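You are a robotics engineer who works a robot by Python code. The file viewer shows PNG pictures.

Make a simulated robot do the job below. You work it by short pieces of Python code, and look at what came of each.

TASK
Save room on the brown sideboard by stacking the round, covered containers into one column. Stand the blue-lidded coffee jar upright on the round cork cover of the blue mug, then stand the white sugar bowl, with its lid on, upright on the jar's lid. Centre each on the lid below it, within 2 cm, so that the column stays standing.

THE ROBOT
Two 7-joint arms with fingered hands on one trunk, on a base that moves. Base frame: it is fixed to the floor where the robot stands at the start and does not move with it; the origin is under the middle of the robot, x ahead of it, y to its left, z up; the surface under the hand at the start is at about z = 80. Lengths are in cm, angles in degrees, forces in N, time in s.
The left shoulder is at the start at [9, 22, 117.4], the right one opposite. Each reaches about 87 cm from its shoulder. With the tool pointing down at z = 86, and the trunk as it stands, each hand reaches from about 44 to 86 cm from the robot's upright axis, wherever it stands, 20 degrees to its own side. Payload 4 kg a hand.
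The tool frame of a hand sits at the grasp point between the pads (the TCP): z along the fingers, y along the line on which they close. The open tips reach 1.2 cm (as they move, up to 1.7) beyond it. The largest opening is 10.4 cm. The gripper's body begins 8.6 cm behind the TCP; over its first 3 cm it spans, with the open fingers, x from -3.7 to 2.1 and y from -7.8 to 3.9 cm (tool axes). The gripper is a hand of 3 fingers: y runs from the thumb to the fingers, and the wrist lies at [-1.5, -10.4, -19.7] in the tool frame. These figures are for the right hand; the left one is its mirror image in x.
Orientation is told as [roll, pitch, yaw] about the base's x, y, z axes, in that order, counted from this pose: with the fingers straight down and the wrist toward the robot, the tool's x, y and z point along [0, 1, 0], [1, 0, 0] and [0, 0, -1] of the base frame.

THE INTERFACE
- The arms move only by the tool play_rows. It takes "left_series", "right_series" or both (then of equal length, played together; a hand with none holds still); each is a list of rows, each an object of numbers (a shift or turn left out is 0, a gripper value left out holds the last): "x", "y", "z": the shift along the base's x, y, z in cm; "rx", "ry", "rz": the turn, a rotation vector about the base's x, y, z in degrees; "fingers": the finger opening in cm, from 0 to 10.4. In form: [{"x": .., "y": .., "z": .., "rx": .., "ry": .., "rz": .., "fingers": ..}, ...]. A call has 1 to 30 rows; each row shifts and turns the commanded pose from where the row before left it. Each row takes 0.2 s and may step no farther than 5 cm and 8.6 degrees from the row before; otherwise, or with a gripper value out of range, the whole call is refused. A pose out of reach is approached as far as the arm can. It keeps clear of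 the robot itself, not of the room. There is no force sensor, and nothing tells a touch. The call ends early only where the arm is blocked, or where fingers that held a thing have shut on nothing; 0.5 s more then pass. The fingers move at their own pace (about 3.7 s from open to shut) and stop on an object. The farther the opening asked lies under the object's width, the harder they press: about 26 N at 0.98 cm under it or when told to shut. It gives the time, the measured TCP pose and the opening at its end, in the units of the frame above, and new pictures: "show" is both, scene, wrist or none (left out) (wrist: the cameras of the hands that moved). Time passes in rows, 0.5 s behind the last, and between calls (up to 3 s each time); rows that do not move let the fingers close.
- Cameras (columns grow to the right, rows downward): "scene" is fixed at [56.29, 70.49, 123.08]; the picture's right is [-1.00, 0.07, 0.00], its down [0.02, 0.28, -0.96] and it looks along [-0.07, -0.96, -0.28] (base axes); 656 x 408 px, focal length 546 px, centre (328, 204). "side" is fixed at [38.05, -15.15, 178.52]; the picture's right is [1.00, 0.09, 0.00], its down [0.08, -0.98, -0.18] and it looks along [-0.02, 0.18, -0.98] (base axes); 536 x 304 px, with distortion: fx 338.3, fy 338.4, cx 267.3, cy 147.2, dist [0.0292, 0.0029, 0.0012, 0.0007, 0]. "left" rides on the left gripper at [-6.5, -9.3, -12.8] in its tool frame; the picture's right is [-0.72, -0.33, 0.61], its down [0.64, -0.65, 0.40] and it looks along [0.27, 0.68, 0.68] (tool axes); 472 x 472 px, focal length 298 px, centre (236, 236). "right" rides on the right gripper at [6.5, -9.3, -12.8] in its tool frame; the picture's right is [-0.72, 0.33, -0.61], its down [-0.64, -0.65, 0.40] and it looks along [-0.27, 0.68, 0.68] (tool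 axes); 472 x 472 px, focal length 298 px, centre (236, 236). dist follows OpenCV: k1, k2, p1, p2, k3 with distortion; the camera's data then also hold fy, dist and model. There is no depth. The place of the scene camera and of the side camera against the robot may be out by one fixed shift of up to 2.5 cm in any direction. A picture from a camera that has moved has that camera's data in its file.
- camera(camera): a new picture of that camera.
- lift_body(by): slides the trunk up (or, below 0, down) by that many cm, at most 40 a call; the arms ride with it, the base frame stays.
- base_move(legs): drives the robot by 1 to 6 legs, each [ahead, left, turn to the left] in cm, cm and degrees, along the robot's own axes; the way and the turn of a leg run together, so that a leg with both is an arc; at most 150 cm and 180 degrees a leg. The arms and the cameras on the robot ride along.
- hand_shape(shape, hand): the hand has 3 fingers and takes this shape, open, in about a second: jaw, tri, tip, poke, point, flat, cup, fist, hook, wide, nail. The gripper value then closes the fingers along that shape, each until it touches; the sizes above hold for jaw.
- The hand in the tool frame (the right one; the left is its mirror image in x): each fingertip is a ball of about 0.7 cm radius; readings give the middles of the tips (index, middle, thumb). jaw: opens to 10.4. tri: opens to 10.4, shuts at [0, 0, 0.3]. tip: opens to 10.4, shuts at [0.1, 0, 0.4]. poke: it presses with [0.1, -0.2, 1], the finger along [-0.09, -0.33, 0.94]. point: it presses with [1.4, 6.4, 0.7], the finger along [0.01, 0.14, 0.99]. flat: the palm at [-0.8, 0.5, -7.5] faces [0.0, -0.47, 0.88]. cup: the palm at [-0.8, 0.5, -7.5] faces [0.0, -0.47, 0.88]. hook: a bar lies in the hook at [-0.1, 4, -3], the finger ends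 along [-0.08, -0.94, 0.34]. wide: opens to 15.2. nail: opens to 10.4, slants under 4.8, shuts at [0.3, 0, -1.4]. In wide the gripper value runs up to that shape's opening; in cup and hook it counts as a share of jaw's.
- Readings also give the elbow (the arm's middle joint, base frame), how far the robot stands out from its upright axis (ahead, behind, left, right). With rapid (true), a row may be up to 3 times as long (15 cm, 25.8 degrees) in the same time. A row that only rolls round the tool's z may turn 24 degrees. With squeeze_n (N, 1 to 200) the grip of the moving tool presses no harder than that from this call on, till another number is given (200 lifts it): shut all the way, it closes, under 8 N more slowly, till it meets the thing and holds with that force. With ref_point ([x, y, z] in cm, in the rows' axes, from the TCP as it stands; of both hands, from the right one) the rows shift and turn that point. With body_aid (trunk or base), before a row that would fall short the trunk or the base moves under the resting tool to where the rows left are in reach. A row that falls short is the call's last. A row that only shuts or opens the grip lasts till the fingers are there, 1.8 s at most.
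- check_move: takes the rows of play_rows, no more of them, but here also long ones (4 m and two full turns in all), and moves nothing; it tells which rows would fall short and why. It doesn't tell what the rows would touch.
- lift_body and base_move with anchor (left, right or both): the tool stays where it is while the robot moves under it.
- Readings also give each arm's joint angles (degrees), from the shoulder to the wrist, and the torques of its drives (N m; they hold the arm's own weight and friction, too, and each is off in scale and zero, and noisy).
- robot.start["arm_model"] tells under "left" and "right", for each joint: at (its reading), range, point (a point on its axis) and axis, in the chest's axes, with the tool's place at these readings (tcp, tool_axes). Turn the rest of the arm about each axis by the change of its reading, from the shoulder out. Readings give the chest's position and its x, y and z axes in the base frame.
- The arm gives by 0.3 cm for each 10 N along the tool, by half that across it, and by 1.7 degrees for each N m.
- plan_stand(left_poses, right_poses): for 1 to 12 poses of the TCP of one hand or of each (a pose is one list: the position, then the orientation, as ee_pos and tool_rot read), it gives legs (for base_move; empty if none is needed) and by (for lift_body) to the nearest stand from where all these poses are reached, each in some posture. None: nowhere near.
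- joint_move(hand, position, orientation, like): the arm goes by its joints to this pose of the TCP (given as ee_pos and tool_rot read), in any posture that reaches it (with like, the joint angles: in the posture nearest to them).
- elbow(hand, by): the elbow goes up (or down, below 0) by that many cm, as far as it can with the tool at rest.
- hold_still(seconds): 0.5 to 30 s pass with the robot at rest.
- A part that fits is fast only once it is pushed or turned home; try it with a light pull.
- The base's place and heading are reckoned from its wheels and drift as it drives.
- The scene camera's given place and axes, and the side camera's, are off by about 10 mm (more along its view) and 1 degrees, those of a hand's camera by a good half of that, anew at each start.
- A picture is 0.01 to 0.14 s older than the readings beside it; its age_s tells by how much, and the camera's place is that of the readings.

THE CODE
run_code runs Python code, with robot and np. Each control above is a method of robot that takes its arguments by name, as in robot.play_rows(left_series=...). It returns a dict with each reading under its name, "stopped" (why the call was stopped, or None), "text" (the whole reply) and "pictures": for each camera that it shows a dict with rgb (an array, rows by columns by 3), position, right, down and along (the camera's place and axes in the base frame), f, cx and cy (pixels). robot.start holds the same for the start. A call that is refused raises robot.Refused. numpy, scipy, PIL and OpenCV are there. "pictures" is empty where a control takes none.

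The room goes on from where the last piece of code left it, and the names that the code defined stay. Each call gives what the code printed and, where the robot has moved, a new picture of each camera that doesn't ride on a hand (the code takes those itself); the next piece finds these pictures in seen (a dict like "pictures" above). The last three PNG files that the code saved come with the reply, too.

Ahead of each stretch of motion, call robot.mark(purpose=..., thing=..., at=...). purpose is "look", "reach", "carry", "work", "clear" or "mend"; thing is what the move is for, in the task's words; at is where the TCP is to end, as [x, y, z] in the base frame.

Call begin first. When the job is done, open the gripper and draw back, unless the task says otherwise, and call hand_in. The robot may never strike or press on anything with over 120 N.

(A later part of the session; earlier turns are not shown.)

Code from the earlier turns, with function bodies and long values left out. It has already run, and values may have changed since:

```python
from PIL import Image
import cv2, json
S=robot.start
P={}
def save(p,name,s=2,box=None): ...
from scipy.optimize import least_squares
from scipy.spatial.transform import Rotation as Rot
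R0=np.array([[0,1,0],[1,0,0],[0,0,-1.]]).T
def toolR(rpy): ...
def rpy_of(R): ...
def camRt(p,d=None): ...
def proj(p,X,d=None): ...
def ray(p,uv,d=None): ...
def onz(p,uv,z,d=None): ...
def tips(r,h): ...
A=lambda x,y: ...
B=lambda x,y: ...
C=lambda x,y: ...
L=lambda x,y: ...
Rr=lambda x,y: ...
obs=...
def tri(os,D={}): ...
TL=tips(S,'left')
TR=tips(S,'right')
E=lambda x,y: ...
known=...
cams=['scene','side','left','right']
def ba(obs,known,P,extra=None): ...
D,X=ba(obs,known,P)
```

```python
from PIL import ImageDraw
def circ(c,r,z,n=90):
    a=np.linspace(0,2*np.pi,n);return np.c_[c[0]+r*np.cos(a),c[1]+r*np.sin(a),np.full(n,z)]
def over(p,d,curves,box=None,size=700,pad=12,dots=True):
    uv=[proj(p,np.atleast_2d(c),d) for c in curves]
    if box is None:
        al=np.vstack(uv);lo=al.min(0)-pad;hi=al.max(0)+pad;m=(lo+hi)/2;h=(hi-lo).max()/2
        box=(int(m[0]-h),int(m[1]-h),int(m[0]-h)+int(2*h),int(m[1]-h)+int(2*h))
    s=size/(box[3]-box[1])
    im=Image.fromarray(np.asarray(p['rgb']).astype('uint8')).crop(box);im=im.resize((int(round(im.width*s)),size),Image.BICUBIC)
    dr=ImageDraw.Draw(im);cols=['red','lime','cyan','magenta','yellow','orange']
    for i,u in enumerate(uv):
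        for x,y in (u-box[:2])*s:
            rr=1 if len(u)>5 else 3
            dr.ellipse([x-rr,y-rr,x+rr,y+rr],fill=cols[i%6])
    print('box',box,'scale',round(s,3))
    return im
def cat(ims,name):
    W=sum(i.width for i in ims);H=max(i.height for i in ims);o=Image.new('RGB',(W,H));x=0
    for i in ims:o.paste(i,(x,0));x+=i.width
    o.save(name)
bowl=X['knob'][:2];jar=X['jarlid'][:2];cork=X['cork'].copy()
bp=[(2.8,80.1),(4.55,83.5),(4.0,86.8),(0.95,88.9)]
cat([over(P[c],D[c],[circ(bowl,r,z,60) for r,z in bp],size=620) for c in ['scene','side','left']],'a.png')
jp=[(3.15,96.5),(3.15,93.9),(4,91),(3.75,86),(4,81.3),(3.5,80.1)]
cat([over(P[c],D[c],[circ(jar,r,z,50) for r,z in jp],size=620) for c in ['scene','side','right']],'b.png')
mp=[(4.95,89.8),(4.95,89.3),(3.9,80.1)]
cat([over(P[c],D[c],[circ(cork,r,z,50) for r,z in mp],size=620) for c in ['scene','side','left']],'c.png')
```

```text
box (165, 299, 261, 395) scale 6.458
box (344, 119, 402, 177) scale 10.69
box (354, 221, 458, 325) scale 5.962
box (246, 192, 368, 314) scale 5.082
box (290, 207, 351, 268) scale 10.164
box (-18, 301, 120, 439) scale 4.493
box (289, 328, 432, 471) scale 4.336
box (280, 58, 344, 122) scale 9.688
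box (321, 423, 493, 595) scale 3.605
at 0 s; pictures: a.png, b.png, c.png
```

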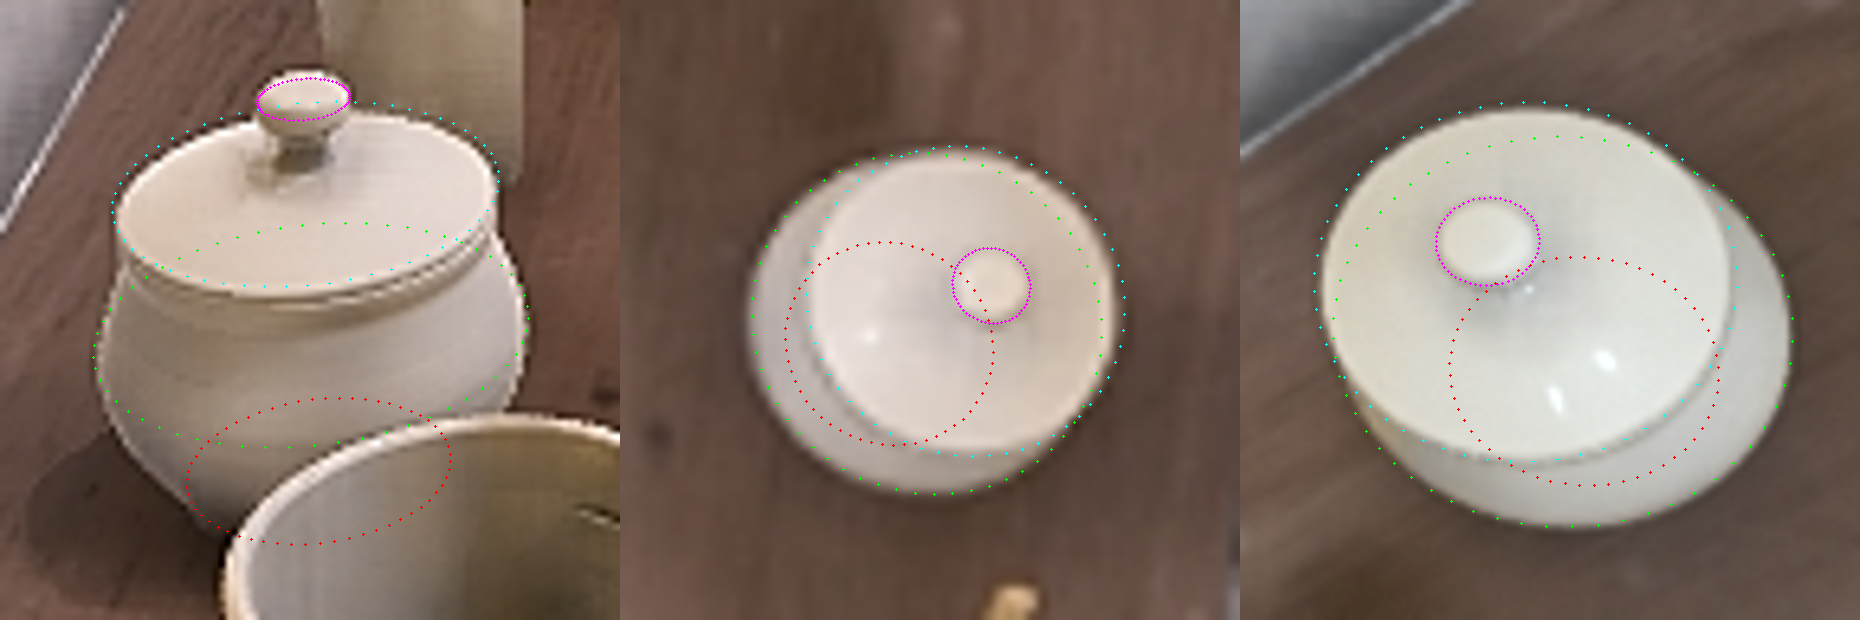

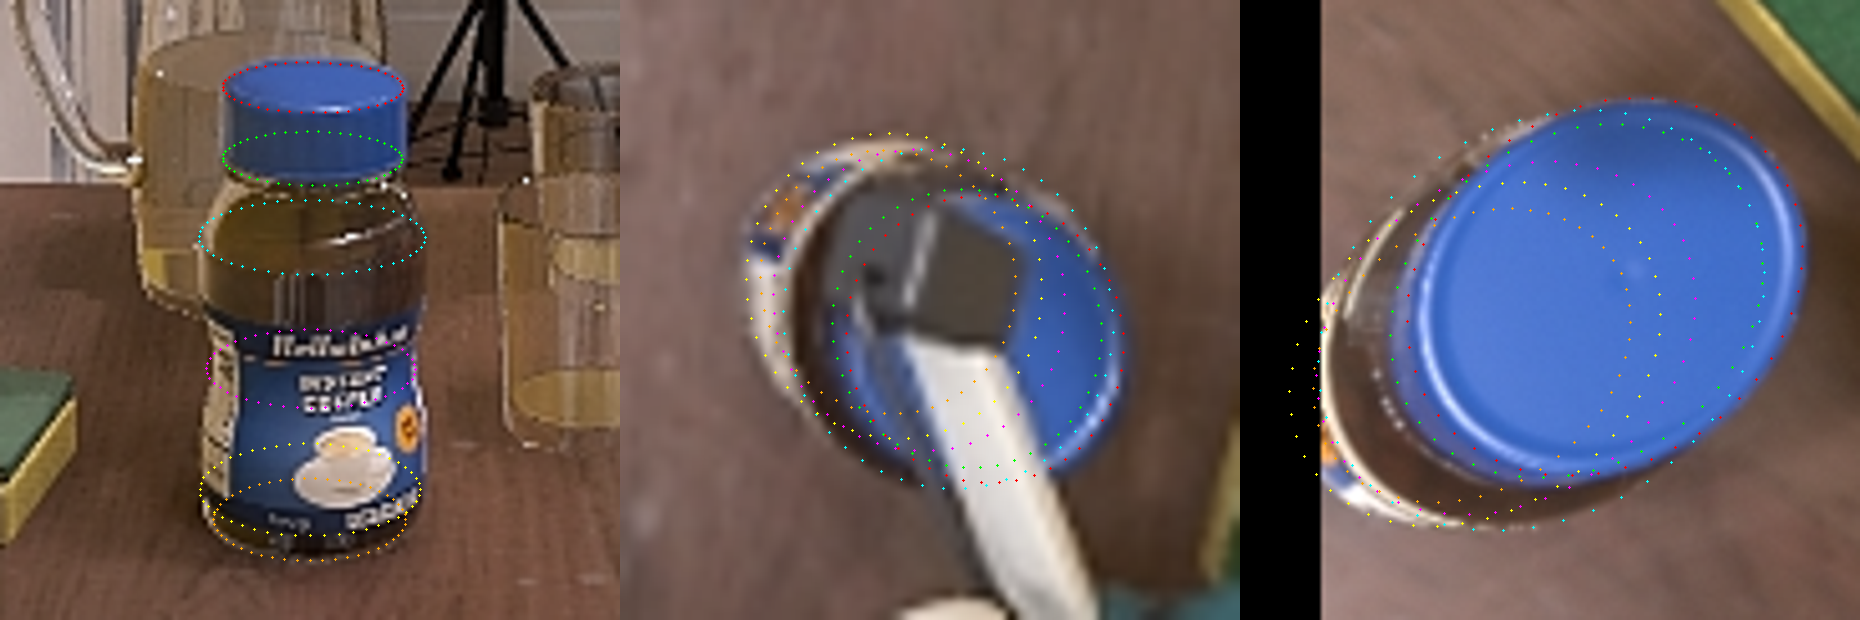

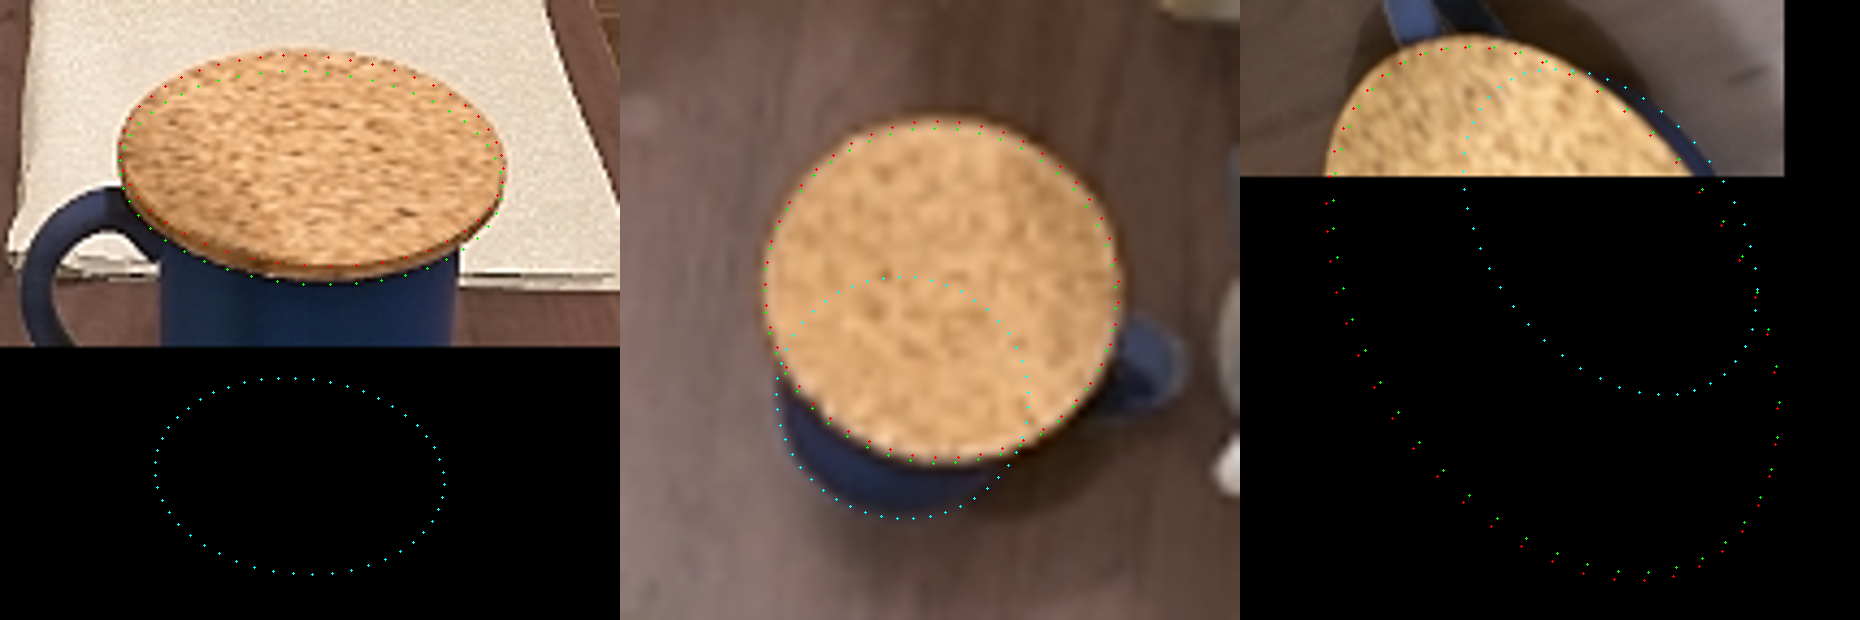

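```python
def Rside(psi,th):
    p,t=np.radians([psi,th]);z=np.array([np.cos(t)*np.cos(p),np.cos(t)*np.sin(p),-np.sin(t)]);y=np.array([np.sin(p),-np.cos(p),0]);return np.c_[np.cross(y,z),y,z]
def rows_from(p0,R0_,poses):
    out=[];p=np.array(p0,float);R=R0_
    for q in poses:
        d=np.array(q[0],float)-p;rv=Rot.from_matrix(q[1]@R.T).as_rotvec(degrees=True)
        r=dict(zip(['x','y','z','rx','ry','rz'],[round(float(v),4) for v in np.r_[d,rv]]))
        if len(q)>2 and q[2] is not None:r['fingers']=float(q[2])
        out.append(r);p=np.array(q[0],float);R=q[1]
    return out
st=S
for psi,th in [(30,30),(40,35),(45,30)]:
    ps=[([44,-26,102],Rside(psi,th)),([51,-22,89.5],Rside(psi,th)),([51,-22,102],Rside(psi,th)),([46.3,17,102],Rside(psi+22,th)),([46.3,17,99],Rside(psi+22,th)),([41,9,103],Rside(psi+22,th)),([57,-3,90],Rside(35,th)),([64.7,3,83.5],Rside(35,th)),([62,3,112],Rside(35,th)),([46.3,17,112],Rside(60,th)),([41,9,114],Rside(60,th))]
    r=robot.check_move(right_series=rows_from(S['right_ee_pos'],toolR(S['right_tool_rot']),ps));print(psi,th,r['text'])
AM=S['arm_model']
def fk(h,q,st):
    m=AM[h];pts=np.array(m['point'],float);ax=np.array(m['axis'],float);tcp=np.array(m['tcp'],float);R=np.array(m['tool_axes'],float).T
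    for i in range(7):
        Q=Rot.from_rotvec(ax[i]/np.linalg.norm(ax[i])*np.radians(q[i]-m['at'][i])).as_matrix();o=pts[i].copy()
        pts[i+1:]=(pts[i+1:]-o)@Q.T+o;ax[i+1:]=ax[i+1:]@Q.T;tcp=Q@(tcp-o)+o;R=Q@R
    Cx=np.array(st['chest axes']).T;c=np.array(st['chest position'])
    return pts@Cx.T+c,ax@Cx.T,Cx@tcp+c,Cx@R
def ring(c,a,r,n=40):
    a=a/np.linalg.norm(a);u=np.cross(a,[.3,.5,.8]);u/=np.linalg.norm(u);v=np.cross(a,u);t=np.linspace(0,2*np.pi,n)[:,None];return c+r*(np.cos(t)*u+np.sin(t)*v)
for cam,name in [('scene','a.png'),('side','b.png')]:
    cs=[]
    for h in ['left','right']:
        pts,ax,tcp,R=fk(h,S[h+'_joint angles'],S)
        cs+=[ring(pts[5],pts[5]-P[cam]['position'],6,80),pts[5]+np.linspace(-8,8,17)[:,None]*ax[5],ring(pts[6],ax[6],4),np.linspace(pts[3],pts[5],30),ring(pts[3],pts[3]-P[cam]['position'],8,80),pts[3:]]
    hh,ww=P[cam]['rgb'].shape[:2]
    over(P[cam],D[cam],cs,box=(0,0,ww,hh),size=900).save(name)
```

```text
30 30 right hand would fall short: row 1, 2, 3, 4, 5, 6, 7, 8, 9, 10, 11 (row 1: joint 4 at its end (1 is at the shoulder); short by 5.4 cm and 29.0 degrees; another posture of the arm reaches the last pose; with body_aid the robot looks for a place from which the rows are in reach)
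right fingertips at the last pose, as now bent (base frame): [[46.3, 6.7, 114.6], [46.0, 6.0, 113.0], [35.9, 12.2, 114.1]]
40 35 right hand would fall short: row 1, 2, 3, 4, 5, 6, 7, 8, 9, 10, 11 (row 1: joint 1, 4 at its end (1 is at the shoulder); short by 4.1 cm and 19.0 degrees; another posture of the arm reaches the last pose; with body_aid the robot looks for a place from which the rows are in reach)
right fingertips at the last pose, as now bent (base frame): [[46.3, 6.7, 114.5], [45.9, 5.9, 113.1], [35.9, 12.2, 114.1]]
45 30 right hand would fall short: row 1, 2, 3, 4, 5, 6, 7, 8, 9, 10, 11 (row 1: joint 1, 4 at its end (1 is at the shoulder); short by 3.7 cm and 18.0 degrees; another posture of the arm reaches the last pose; with body_aid the robot looks for a place from which the rows are in reach)
right fingertips at the last pose, as now bent (base frame): [[46.3, 6.7, 114.6], [46.0, 6.0, 113.0], [35.9, 12.2, 114.1]]
box (0, 0, 656, 408) scale 2.206
box (0, 0, 536, 304) scale 2.961
at 0 s; pictures: scene, side, a.png, b.png
```

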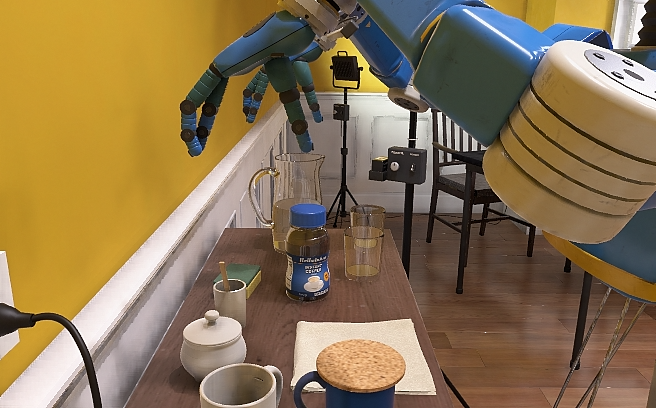

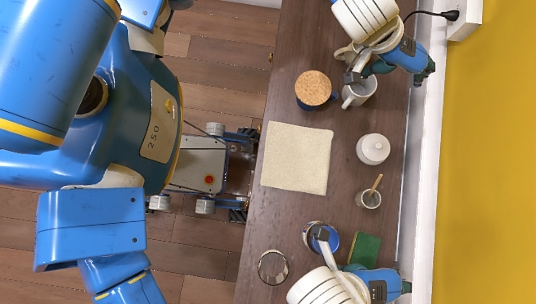

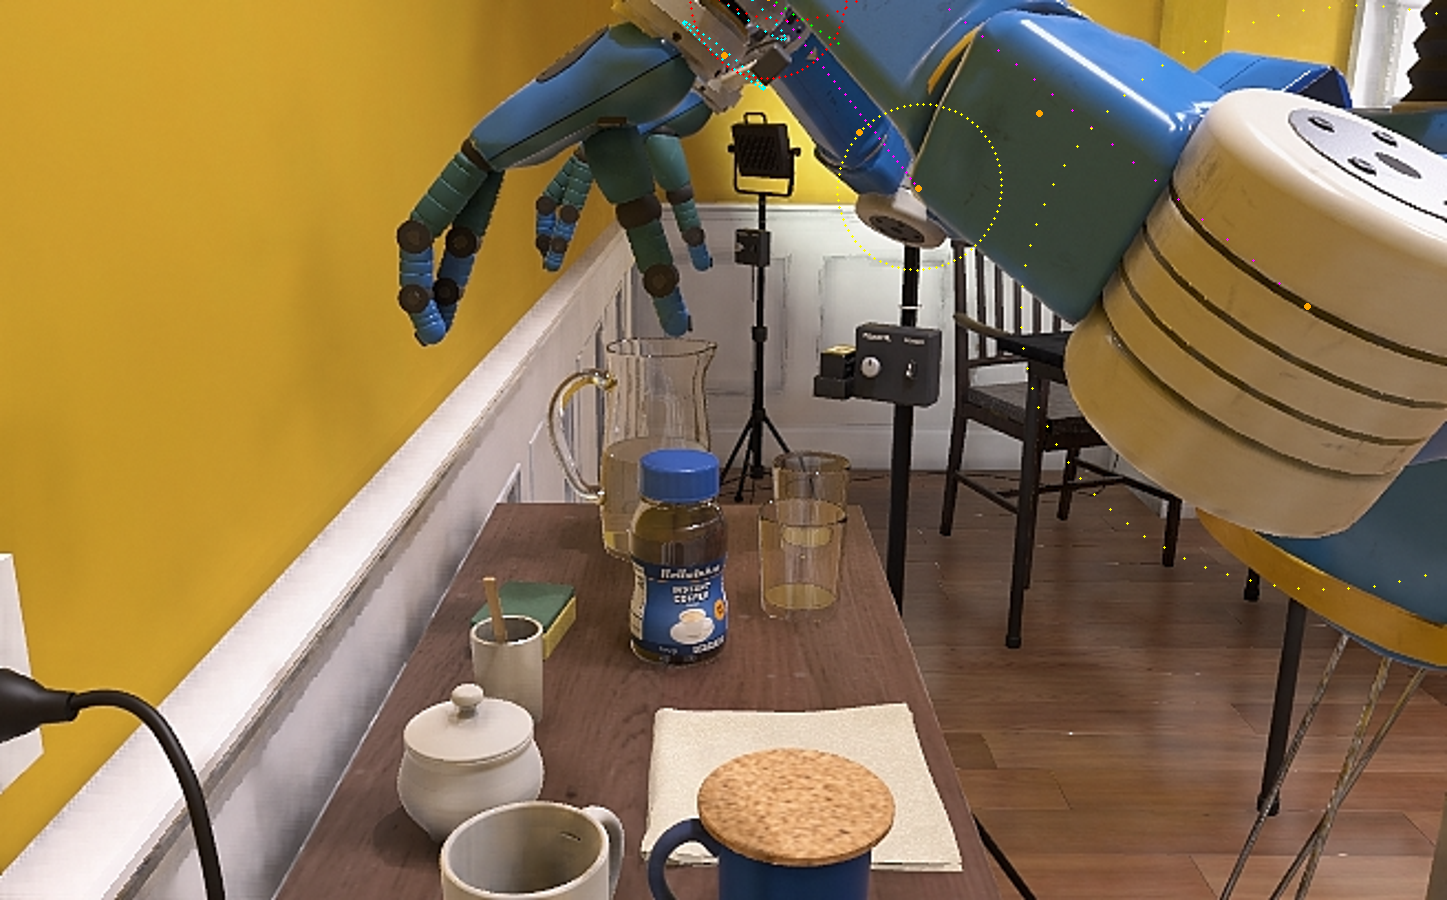

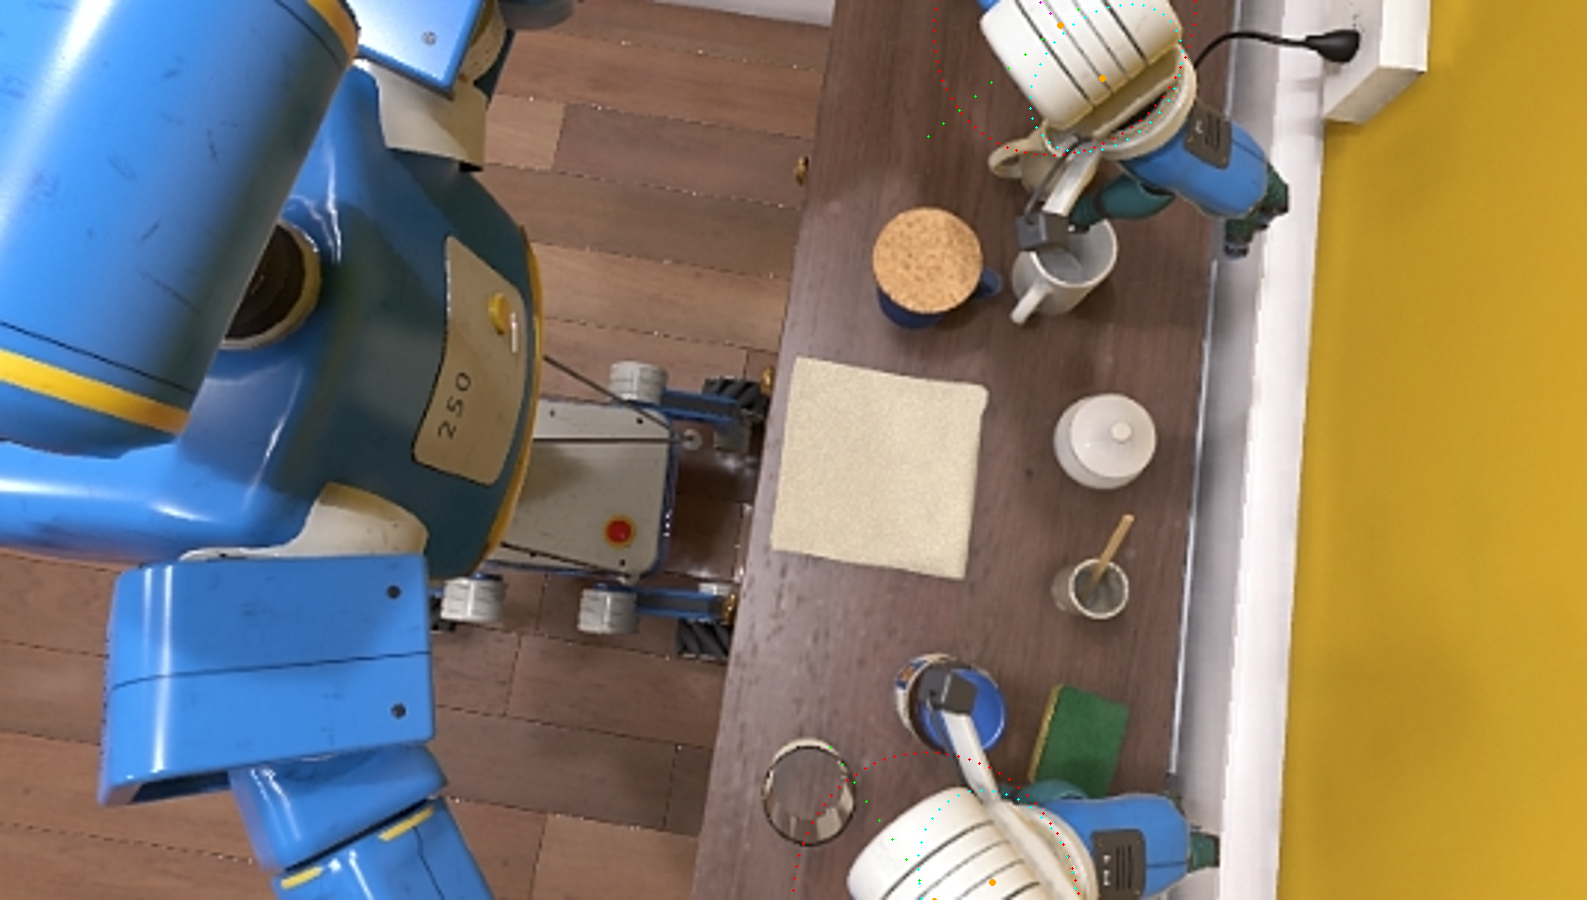

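```python
for y1,y2 in [(0,0),(0,25),(10,35)]:
  for psi,th in [(38,30)]:
    ps=[([51.35,-21.8,100],toolR([0,0,y1])),([51.35,-21.8,95.3],toolR([0,0,y1])),([51,-18,106],toolR([0,0,y1])),([46.6,17.4,108],toolR([0,0,y2])),([46.6,17.4,105],toolR([0,0,y2])),([46.6,17.4,110],toolR([0,0,y2])),([50,3,108],Rside(75,70)),([58,-2,90],Rside(psi,th)),([64.7,3,83.5],Rside(psi,th)),([62,3,112],Rside(psi,th)),([46.3,17,112],Rside(psi+25,th)),([46.3,17,109.5],Rside(psi+25,th)),([42,9,114],Rside(psi+25,th)),([44,-5,116],Rside(psi+25,th))]
    r=robot.check_move(right_series=rows_from(S['right_ee_pos'],toolR(S['right_tool_rot']),ps),left_series=rows_from(S['left_ee_pos'],toolR(S['left_tool_rot']),[([38,41,113],toolR([0,0,-40]))]*len(ps)));print(y1,y2,psi,th,r['text'])
for yaw in [0,-20,-40]:
    r=robot.check_move(left_series=rows_from(S['left_ee_pos'],toolR(S['left_tool_rot']),[([38,42,113],toolR([0,0,yaw]))]));print(yaw,r['text'])
print(r.keys())
```

```text
0 0 38 30 right hand would fall short: row 14 (row 14: joint 4 at its end (1 is at the shoulder); short by 14.0 cm and 0.0 degrees; the last pose is in reach with the trunk moved by -5.0 cm; with body_aid the robot looks for a place from which the rows are in reach)
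left fingertips at the last pose, as now bent (base frame): [[41.9, 36.8, 112.9], [43.1, 38.0, 112.8], [33.3, 44.7, 113.0]]
right fingertips at the last pose, as now bent (base frame): [[49.4, -7.0, 116.6], [49.1, -7.7, 115.0], [38.8, -2.0, 116.1]]
0 25 38 30 right hand would fall short: row 14 (row 14: joint 4 at its end (1 is at the shoulder); short by 14.0 cm and 0.0 degrees; the last pose is in reach with the trunk moved by -5.0 cm; with body_aid the robot looks for a place from which the rows are in reach)
left fingertips at the last pose, as now bent (base frame): [[41.9, 36.8, 112.9], [43.1, 38.0, 112.8], [33.3, 44.7, 113.0]]
right fingertips at the last pose, as now bent (base frame): [[49.4, -7.0, 116.6], [49.1, -7.7, 115.0], [38.8, -2.0, 116.1]]
10 35 38 30 right hand would fall short: row 14 (row 14: joint 4 at its end (1 is at the shoulder); short by 14.0 cm and 0.0 degrees; the last pose is in reach with the trunk moved by -5.0 cm; with body_aid the robot looks for a place from which the rows are in reach)
left fingertips at the last pose, as now bent (base frame): [[41.9, 36.8, 112.9], [43.1, 38.0, 112.8], [33.3, 44.7, 113.0]]
right fingertips at the last pose, as now bent (base frame): [[49.4, -7.0, 116.6], [49.1, -7.7, 115.0], [38.8, -2.0, 116.1]]
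0 every row is in reach
left fingertips at the last pose, as now bent (base frame): [[43.6, 41.4, 112.9], [43.7, 43.1, 112.8], [31.9, 42.0, 113.0]]
-20 every row is in reach
left fingertips at the last pose, as now bent (base frame): [[43.1, 39.4, 112.9], [43.8, 41.0, 112.8], [32.3, 44.0, 113.0]]
-40 every row is in reach
left fingertips at the last pose, as now bent (base frame): [[41.9, 37.8, 112.9], [43.1, 39.0, 112.8], [33.3, 45.7, 113.0]]
dict_keys(['stopped', 'text', 'every row is in reach', 'left fingertips at the last pose, as now bent (base frame)', 'pictures'])
at 0 s; pictures: scene, side
```

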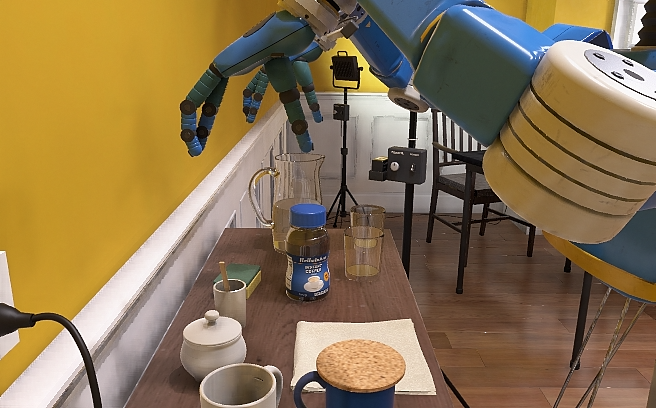

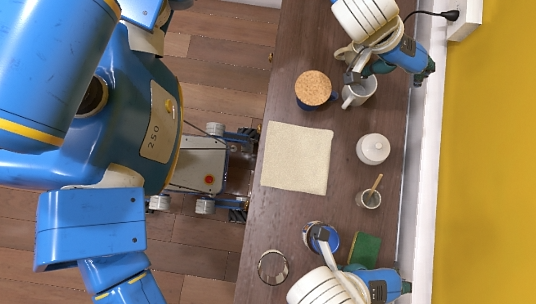

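```python
from scipy.spatial.transform import Slerp
from scipy.special import comb
def bez(ctrl,s):
    c=np.array(ctrl,float);n=len(c)-1;s=np.atleast_1d(s)[:,None]
    return sum(comb(n,i)*s**i*(1-s)**(n-i)*c[i] for i in range(n+1))
def ease(u,k=0.8): return (1-k)*u+k*(0.5-0.5*np.cos(np.pi*u))
def pose(st,h): return np.array(st[h+'_ee_pos'],float),toolR(st[h+'_tool_rot'])
def path(p0,Ra,ctrl,Rb,n,f=None,rwin=(0,1),k=0.8):
    dense=bez([p0]+list(ctrl),np.linspace(0,1,400));Ls=np.r_[0,np.cumsum(np.linalg.norm(np.diff(dense,axis=0),axis=1))]
    sl=Slerp([0,1],Rot.from_matrix([Ra,Rb]));out=[]
    for i in range(1,n+1):
        u=i/n;s=ease(u,k)*Ls[-1];p=np.array([np.interp(s,Ls,dense[:,j]) for j in range(3)])
        w=ease(np.clip((u-rwin[0])/(rwin[1]-rwin[0]),0,1),0.6)
        out.append((p,sl([min(1,max(0,w))]).as_matrix()[0],f))
    return out
def brief(r,hs=('right',)):
    print('t',r['t'],'stopped',r['stopped'],'chest',r['chest position'],r['robot x, y, heading'])
    for h in hs: print(h,{k[len(h)+1:]:r[k] for k in r if k.startswith(h+'_')})
def snap(tag):
    for c in cams: P[c+str(tag)]=robot.camera(camera=c)['pictures'][c]
ST={}
tgt=[jar[0],jar[1]+0.12,100.0]
pr=path(*pose(S,'right'),[[jar[0],jar[1]+0.12,107],tgt],toolR([0,0,0]),14,f=9.0)
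pl=path(*pose(S,'left'),[[51,30,113.5],[38,42,113]],toolR([0,0,-40]),14)
rr=rows_from(*pose(S,'right'),pr);rl=rows_from(*pose(S,'left'),pl)
ck=robot.check_move(right_series=rr,left_series=rl);print(ck['text'])
if 'every row' in ck['text']:
    robot.mark(purpose='reach',thing='blue-lidded coffee jar',at=[float(jar[0]),float(jar[1]+0.12),95.1])
    st=robot.play_rows(right_series=rr,left_series=rl);brief(st,('right','left'));ST[1]=st;snap(1)
    cs=[circ(jar,r,z,50) for r,z in jp[:3]]+[tips(st,'right')]
    cat([over(P[c+'1'],D[c],cs,size=800) for c in ['scene','right']],'a.png')
    over(P['left1'],D['left'],[circ(cork,5,89.9),circ(bowl,3.9,86.6),circ(jar,3.15,96.5),tips(st,'left'),tips(st,'right')],box=(0,0,472,472),size=1180).save('b.png')
```

```text
every row is in reach
left fingertips at the last pose, as now bent (base frame): [[41.9, 37.8, 112.9], [43.1, 39.0, 112.8], [33.3, 45.7, 113.0]]
right fingertips at the last pose, as now bent (base frame): [[57.1, -21.0, 99.9], [57.2, -22.7, 99.8], [45.4, -21.6, 100.0]]
t 4.0 stopped None chest [0.16, 0.04, 115.67] [0.14, 0.17, -0.1]
right {'ee_pos': [51.38, -21.53, 100.37], 'tool_rot': [0.0, 0.1, 0.0], 'width': 8.9, 'shape': 'jaw', 'fingertips': [[0.67, 5.16, 0.35], [-1.05, 5.23, 0.42], [-0.04, -5.32, 0.34]], 'joint angles': [44.7, 70.4, -31.0, 130.0, -122.8, 87.7, -119.6], 'joint torques': [10.32, 8.51, 6.85, 0.66, -0.36, -0.47, -0.02], 'elbow': [24.84, -49.78, 111.32]}
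left {'ee_pos': [37.82, 41.85, 113.27], 'tool_rot': [0.0, 0.0, -39.9], 'width': 10.35, 'shape': 'jaw', 'fingertips': [[-0.61, 5.77, 0.33], [1.11, 5.91, 0.4], [0.1, -5.87, 0.24]], 'joint angles': [-1.4, 75.7, 45.6, 113.9, 106.5, -100.4, -14.7], 'joint torques': [5.35, 12.1, 4.33, 0.14, 0.16, 0.39, 0.11], 'elbow': [8.4, 53.84, 110.02]}
box (265, 175, 349, 259) scale 9.524
box (97, 224, 278, 405) scale 4.42
box (0, 0, 472, 472) scale 2.5
at 4 s; pictures: scene, side, a.png, b.png
```

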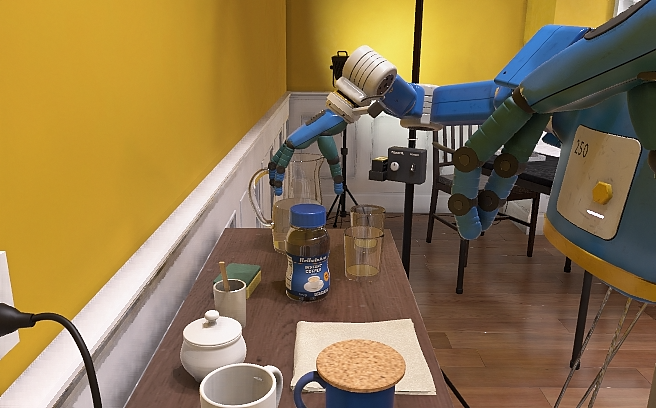

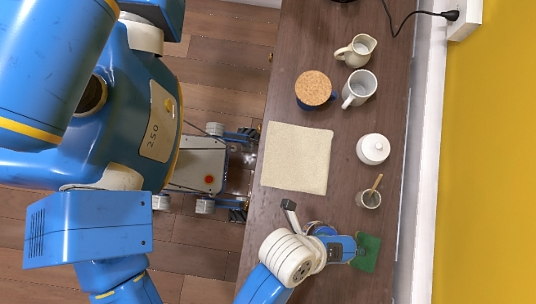

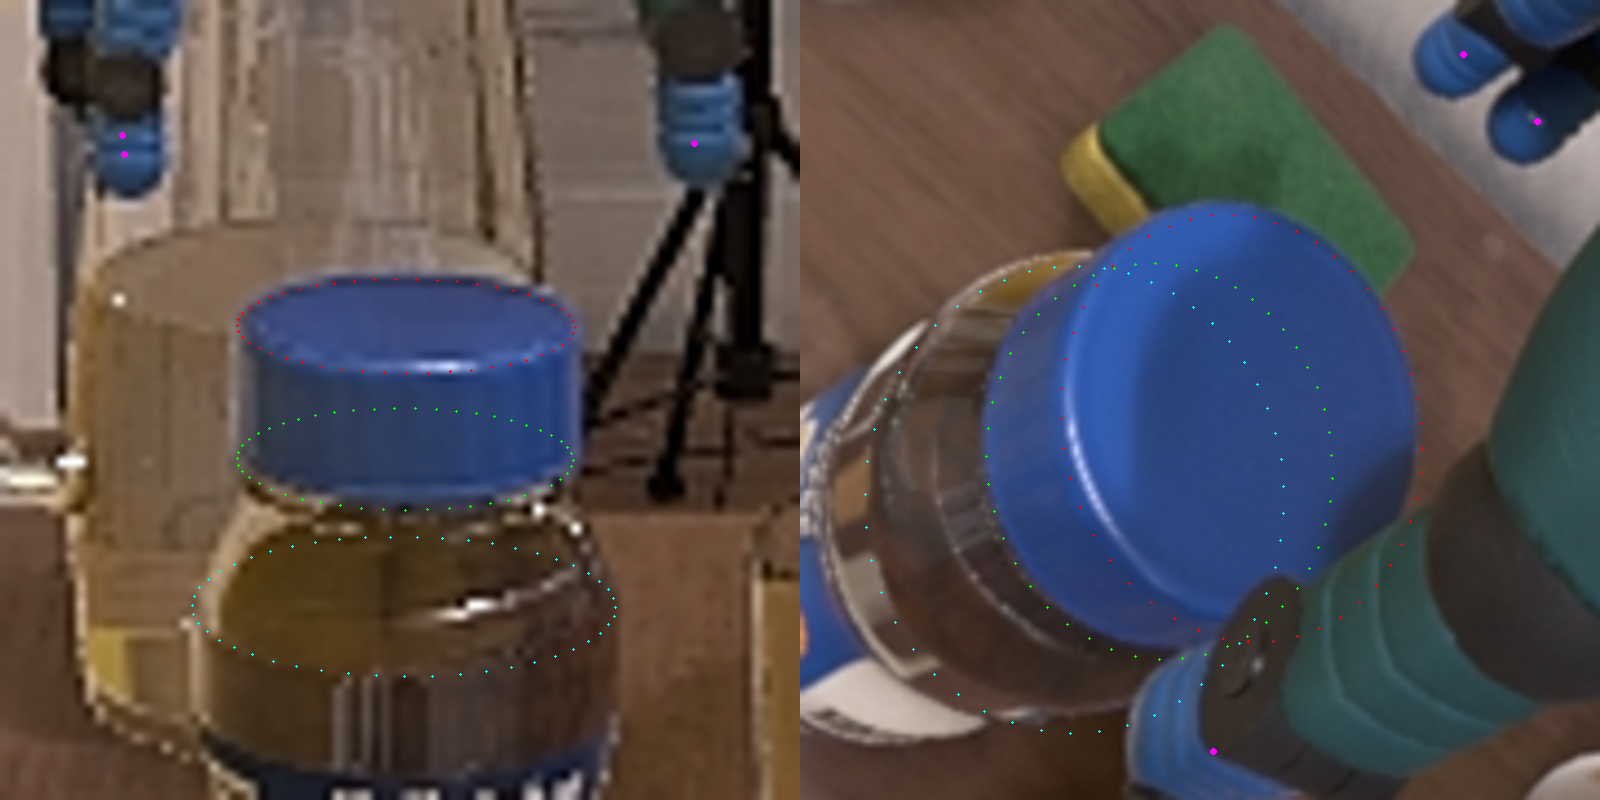

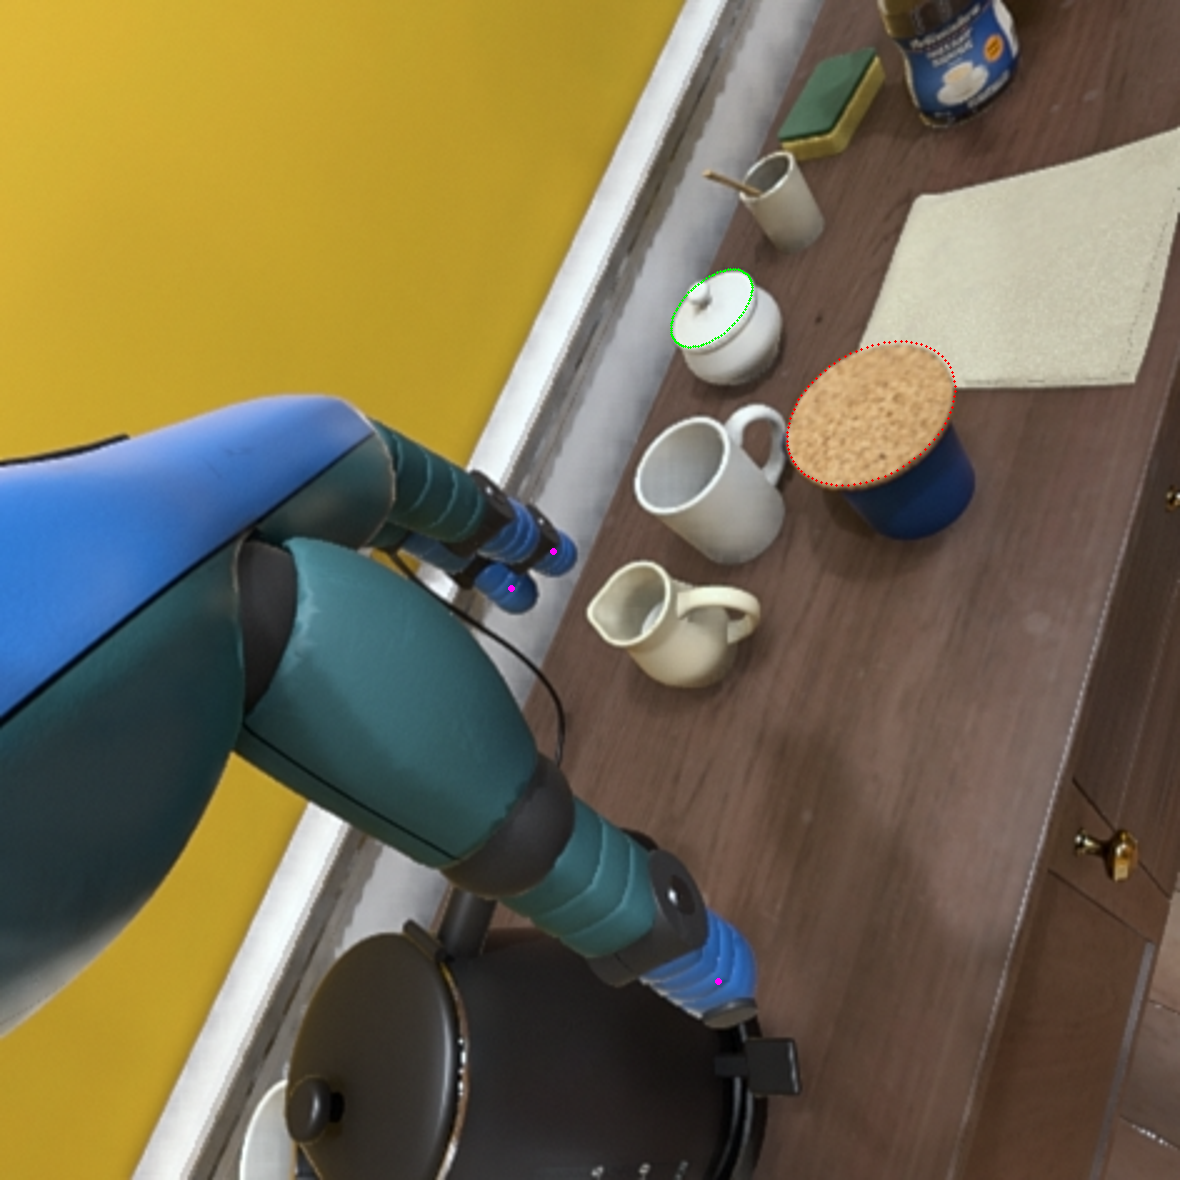

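```python
tgt=[51.37,-21.68,95.35]
pr=path(*pose(st,'right'),[tgt],toolR([0,0,0]),5,f=8.0)
rr=rows_from(*pose(st,'right'),pr)+[{'fingers':0}]
st=robot.play_rows(right_series=rr,squeeze_n=22);brief(st);ST[2]=st;snap(2)
cs=[circ(jar,r,z,50) for r,z in jp]+[tips(st,'right')]
cat([over(P[c+'2'],D[c],cs,size=800) for c in ['scene','right']],'a.png')
```

```text
t 6.8 stopped None chest [0.18, 0.04, 115.67] [0.14, 0.17, -0.1]
right {'ee_pos': [51.39, -21.78, 95.21], 'tool_rot': [-0.1, -0.2, 0.0], 'width': 5.66, 'shape': 'jaw', 'fingertips': [[0.63, 3.6, 0.4], [-1.14, 3.6, 0.46], [0.02, -3.61, 0.36]], 'joint angles': [39.1, 69.7, -34.8, 130.3, -130.4, 82.5, -118.5], 'joint torques': [10.24, 8.46, 6.97, 1.25, -0.28, -0.41, -0.05], 'elbow': [23.36, -49.94, 109.6]}
box (246, 192, 368, 314) scale 6.557
box (80, 205, 301, 426) scale 3.62
at 7 s; pictures: scene, side, a.png
```

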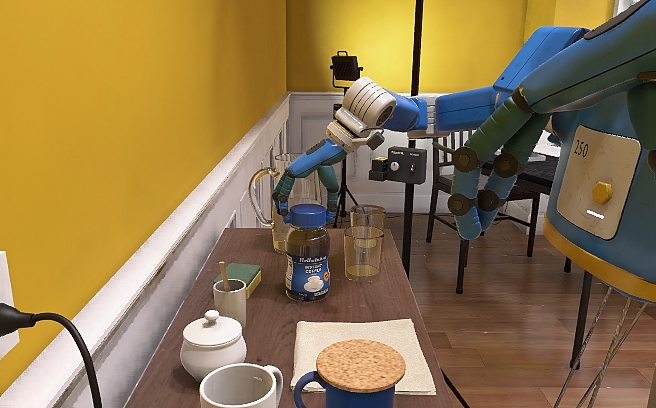

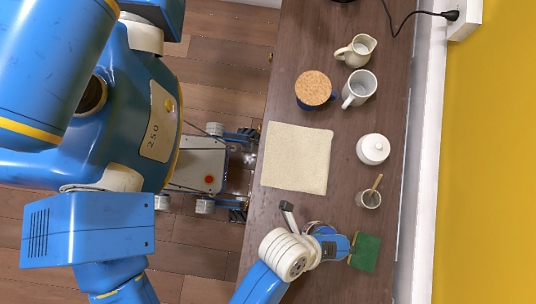

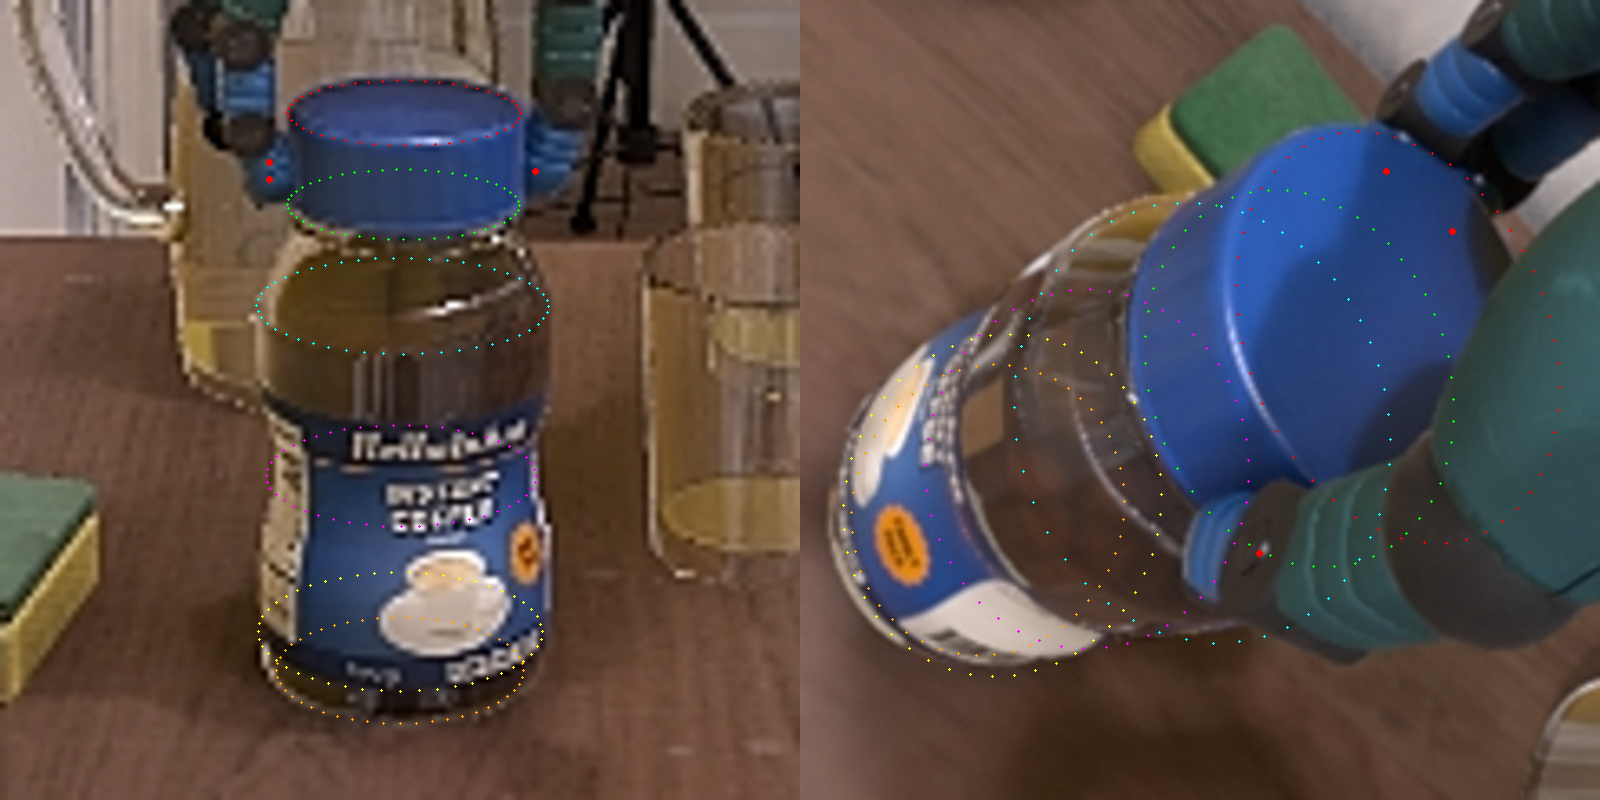

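```python
g_jar=pose(st,'right')
robot.mark(purpose='carry',thing='blue-lidded coffee jar',at=[46.65,17.45,105.0])
rr=rows_from(*g_jar,path(*g_jar,[g_jar[0]+[0,0,3.0]],g_jar[1],4))
st=robot.play_rows(right_series=rr);brief(st);ST[3]=st;snap(3)
def held(curves,g,st):
    p,R=pose(st,'right');return [(c-g[0])@g[1]@R.T+p for c in curves]
cs=held([circ(jar,r,z,50) for r,z in jp],g_jar,st)+[tips(st,'right')]
cat([over(P[c+'3'],D[c],cs,size=800) for c in ['scene','right']],'a.png')
```

```text
t 8.0 stopped None chest [0.25, 0.01, 115.8] [0.14, 0.17, -0.1]
right {'ee_pos': [51.3, -21.85, 98.24], 'tool_rot': [-0.1, -0.2, 0.0], 'width': 5.35, 'shape': 'jaw', 'fingertips': [[0.63, 3.6, 0.4], [-1.18, 3.48, 0.36], [0.02, -3.61, 0.36]], 'joint angles': [42.4, 70.6, -32.8, 130.6, -125.9, 85.2, -118.8], 'joint torques': [12.14, 9.31, 9.03, 1.38, -0.79, -0.81, 0.05], 'elbow': [23.89, -49.74, 110.85]}
box (246, 176, 368, 298) scale 6.557
box (79, 207, 301, 429) scale 3.604
at 8 s; pictures: scene, side, a.png
```

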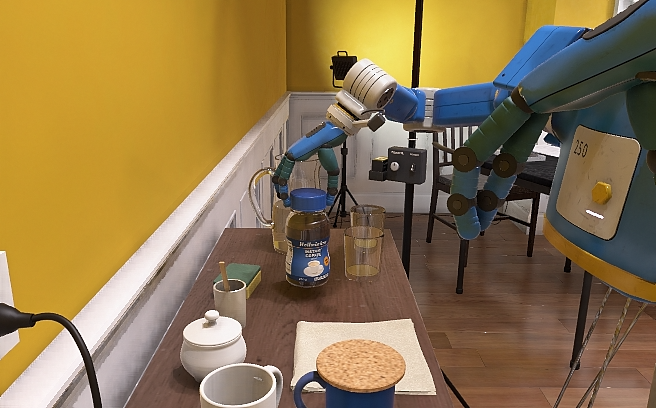

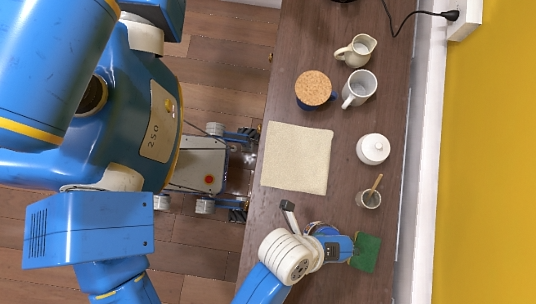

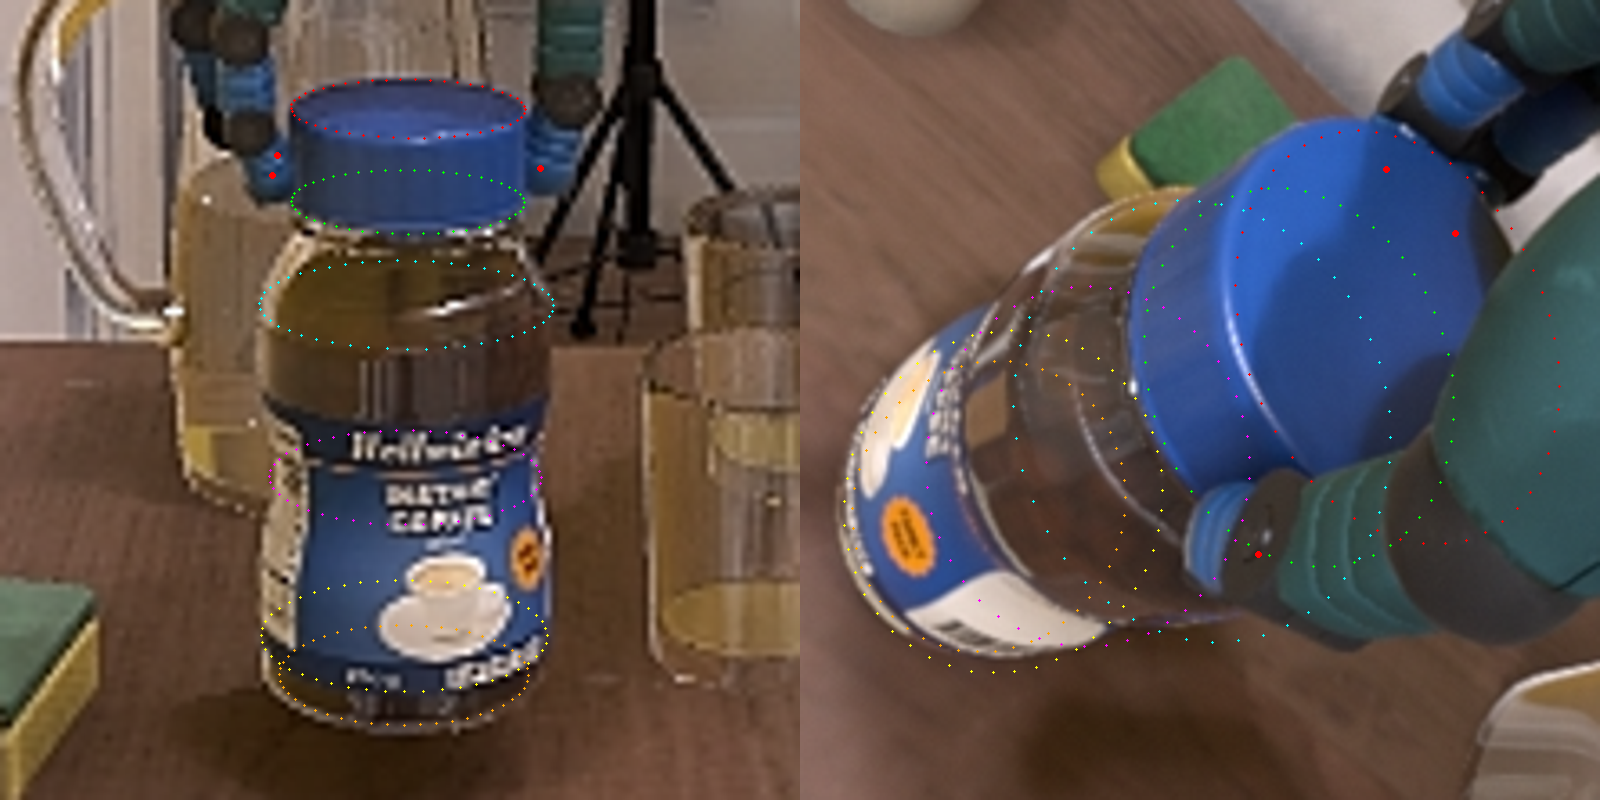

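```python
p0,Ra=pose(st,'right')
tgt=np.array([46.7,17.45,106.9])
pr=path(p0,Ra,[[51,-20,112],[47.5,2,111],[46.7,17.45,111.5],tgt],toolR([0,0,20]),22,k=0.9)
print(np.array([q[0] for q in pr]).round(1))
rr=rows_from(p0,Ra,pr)
ck=robot.check_move(right_series=rr);print(ck['text'])
if 'every row' in ck['text']:
    st=robot.play_rows(right_series=rr);brief(st);ST[4]=st;snap(4)
    cs=held([circ(jar,r,z,50) for r,z in jp],g_jar,st)+[circ(cork,5,89.9)]
    cat([over(P[c+'4'],D[c],cs,size=800) for c in ['scene','right']],'a.png')
    cat([over(P[c+'4'],D[c],cs,size=800) for c in ['side','left']],'b.png')
```

```text
[[ 51.3 -21.8  98.7]
 [ 51.3 -21.6  99.5]
 [ 51.2 -21.2 100.7]
 [ 51.1 -20.5 102.1]
 [ 50.9 -19.4 103.7]
 [ 50.7 -17.7 105.3]
 [ 50.4 -15.6 106.6]
 [ 50.  -13.  107.8]
 [ 49.6 -10.2 108.7]
 [ 49.2  -7.2 109.4]
 [ 48.8  -4.2 109.9]
 [ 48.5  -1.  110.3]
 [ 48.1   2.  110.4]
 [ 47.8   5.  110.5]
 [ 47.5   7.8 110.4]
 [ 47.3  10.3 110.2]
 [ 47.1  12.6 109.9]
 [ 46.9  14.5 109.4]
 [ 46.8  16.  108.8]
 [ 46.7  17.  108. ]
 [ 46.7  17.4 107.3]
 [ 46.7  17.4 106.9]]
every row is in reach
right fingertips at the last pose, as now bent (base frame): [[49.9, 19.3, 106.4], [50.4, 17.6, 106.4], [43.3, 16.3, 106.5]]
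t 13.7 stopped None chest [0.28, 0.32, 115.67] [0.14, 0.17, -0.1]
right {'ee_pos': [46.83, 17.47, 106.72], 'tool_rot': [0.2, 0.3, 19.7], 'width': 5.36, 'shape': 'jaw', 'fingertips': [[0.63, 3.6, 0.4], [-1.06, 3.51, 0.45], [0.02, -3.61, 0.36]], 'joint angles': [93.8, 18.8, -61.5, 101.7, -120.1, 93.6, -102.1], 'joint torques': [15.94, 5.9, 10.24, -0.38, -0.85, -0.4, 0.12], 'elbow': [41.18, -18.85, 120.82]}
box (254, 187, 467, 400) scale 3.756
box (55, 204, 297, 446) scale 3.306
box (274, 33, 358, 117) scale 9.524
box (234, 35, 404, 205) scale 4.706
at 14 s; pictures: scene, side, a.png, b.png
```

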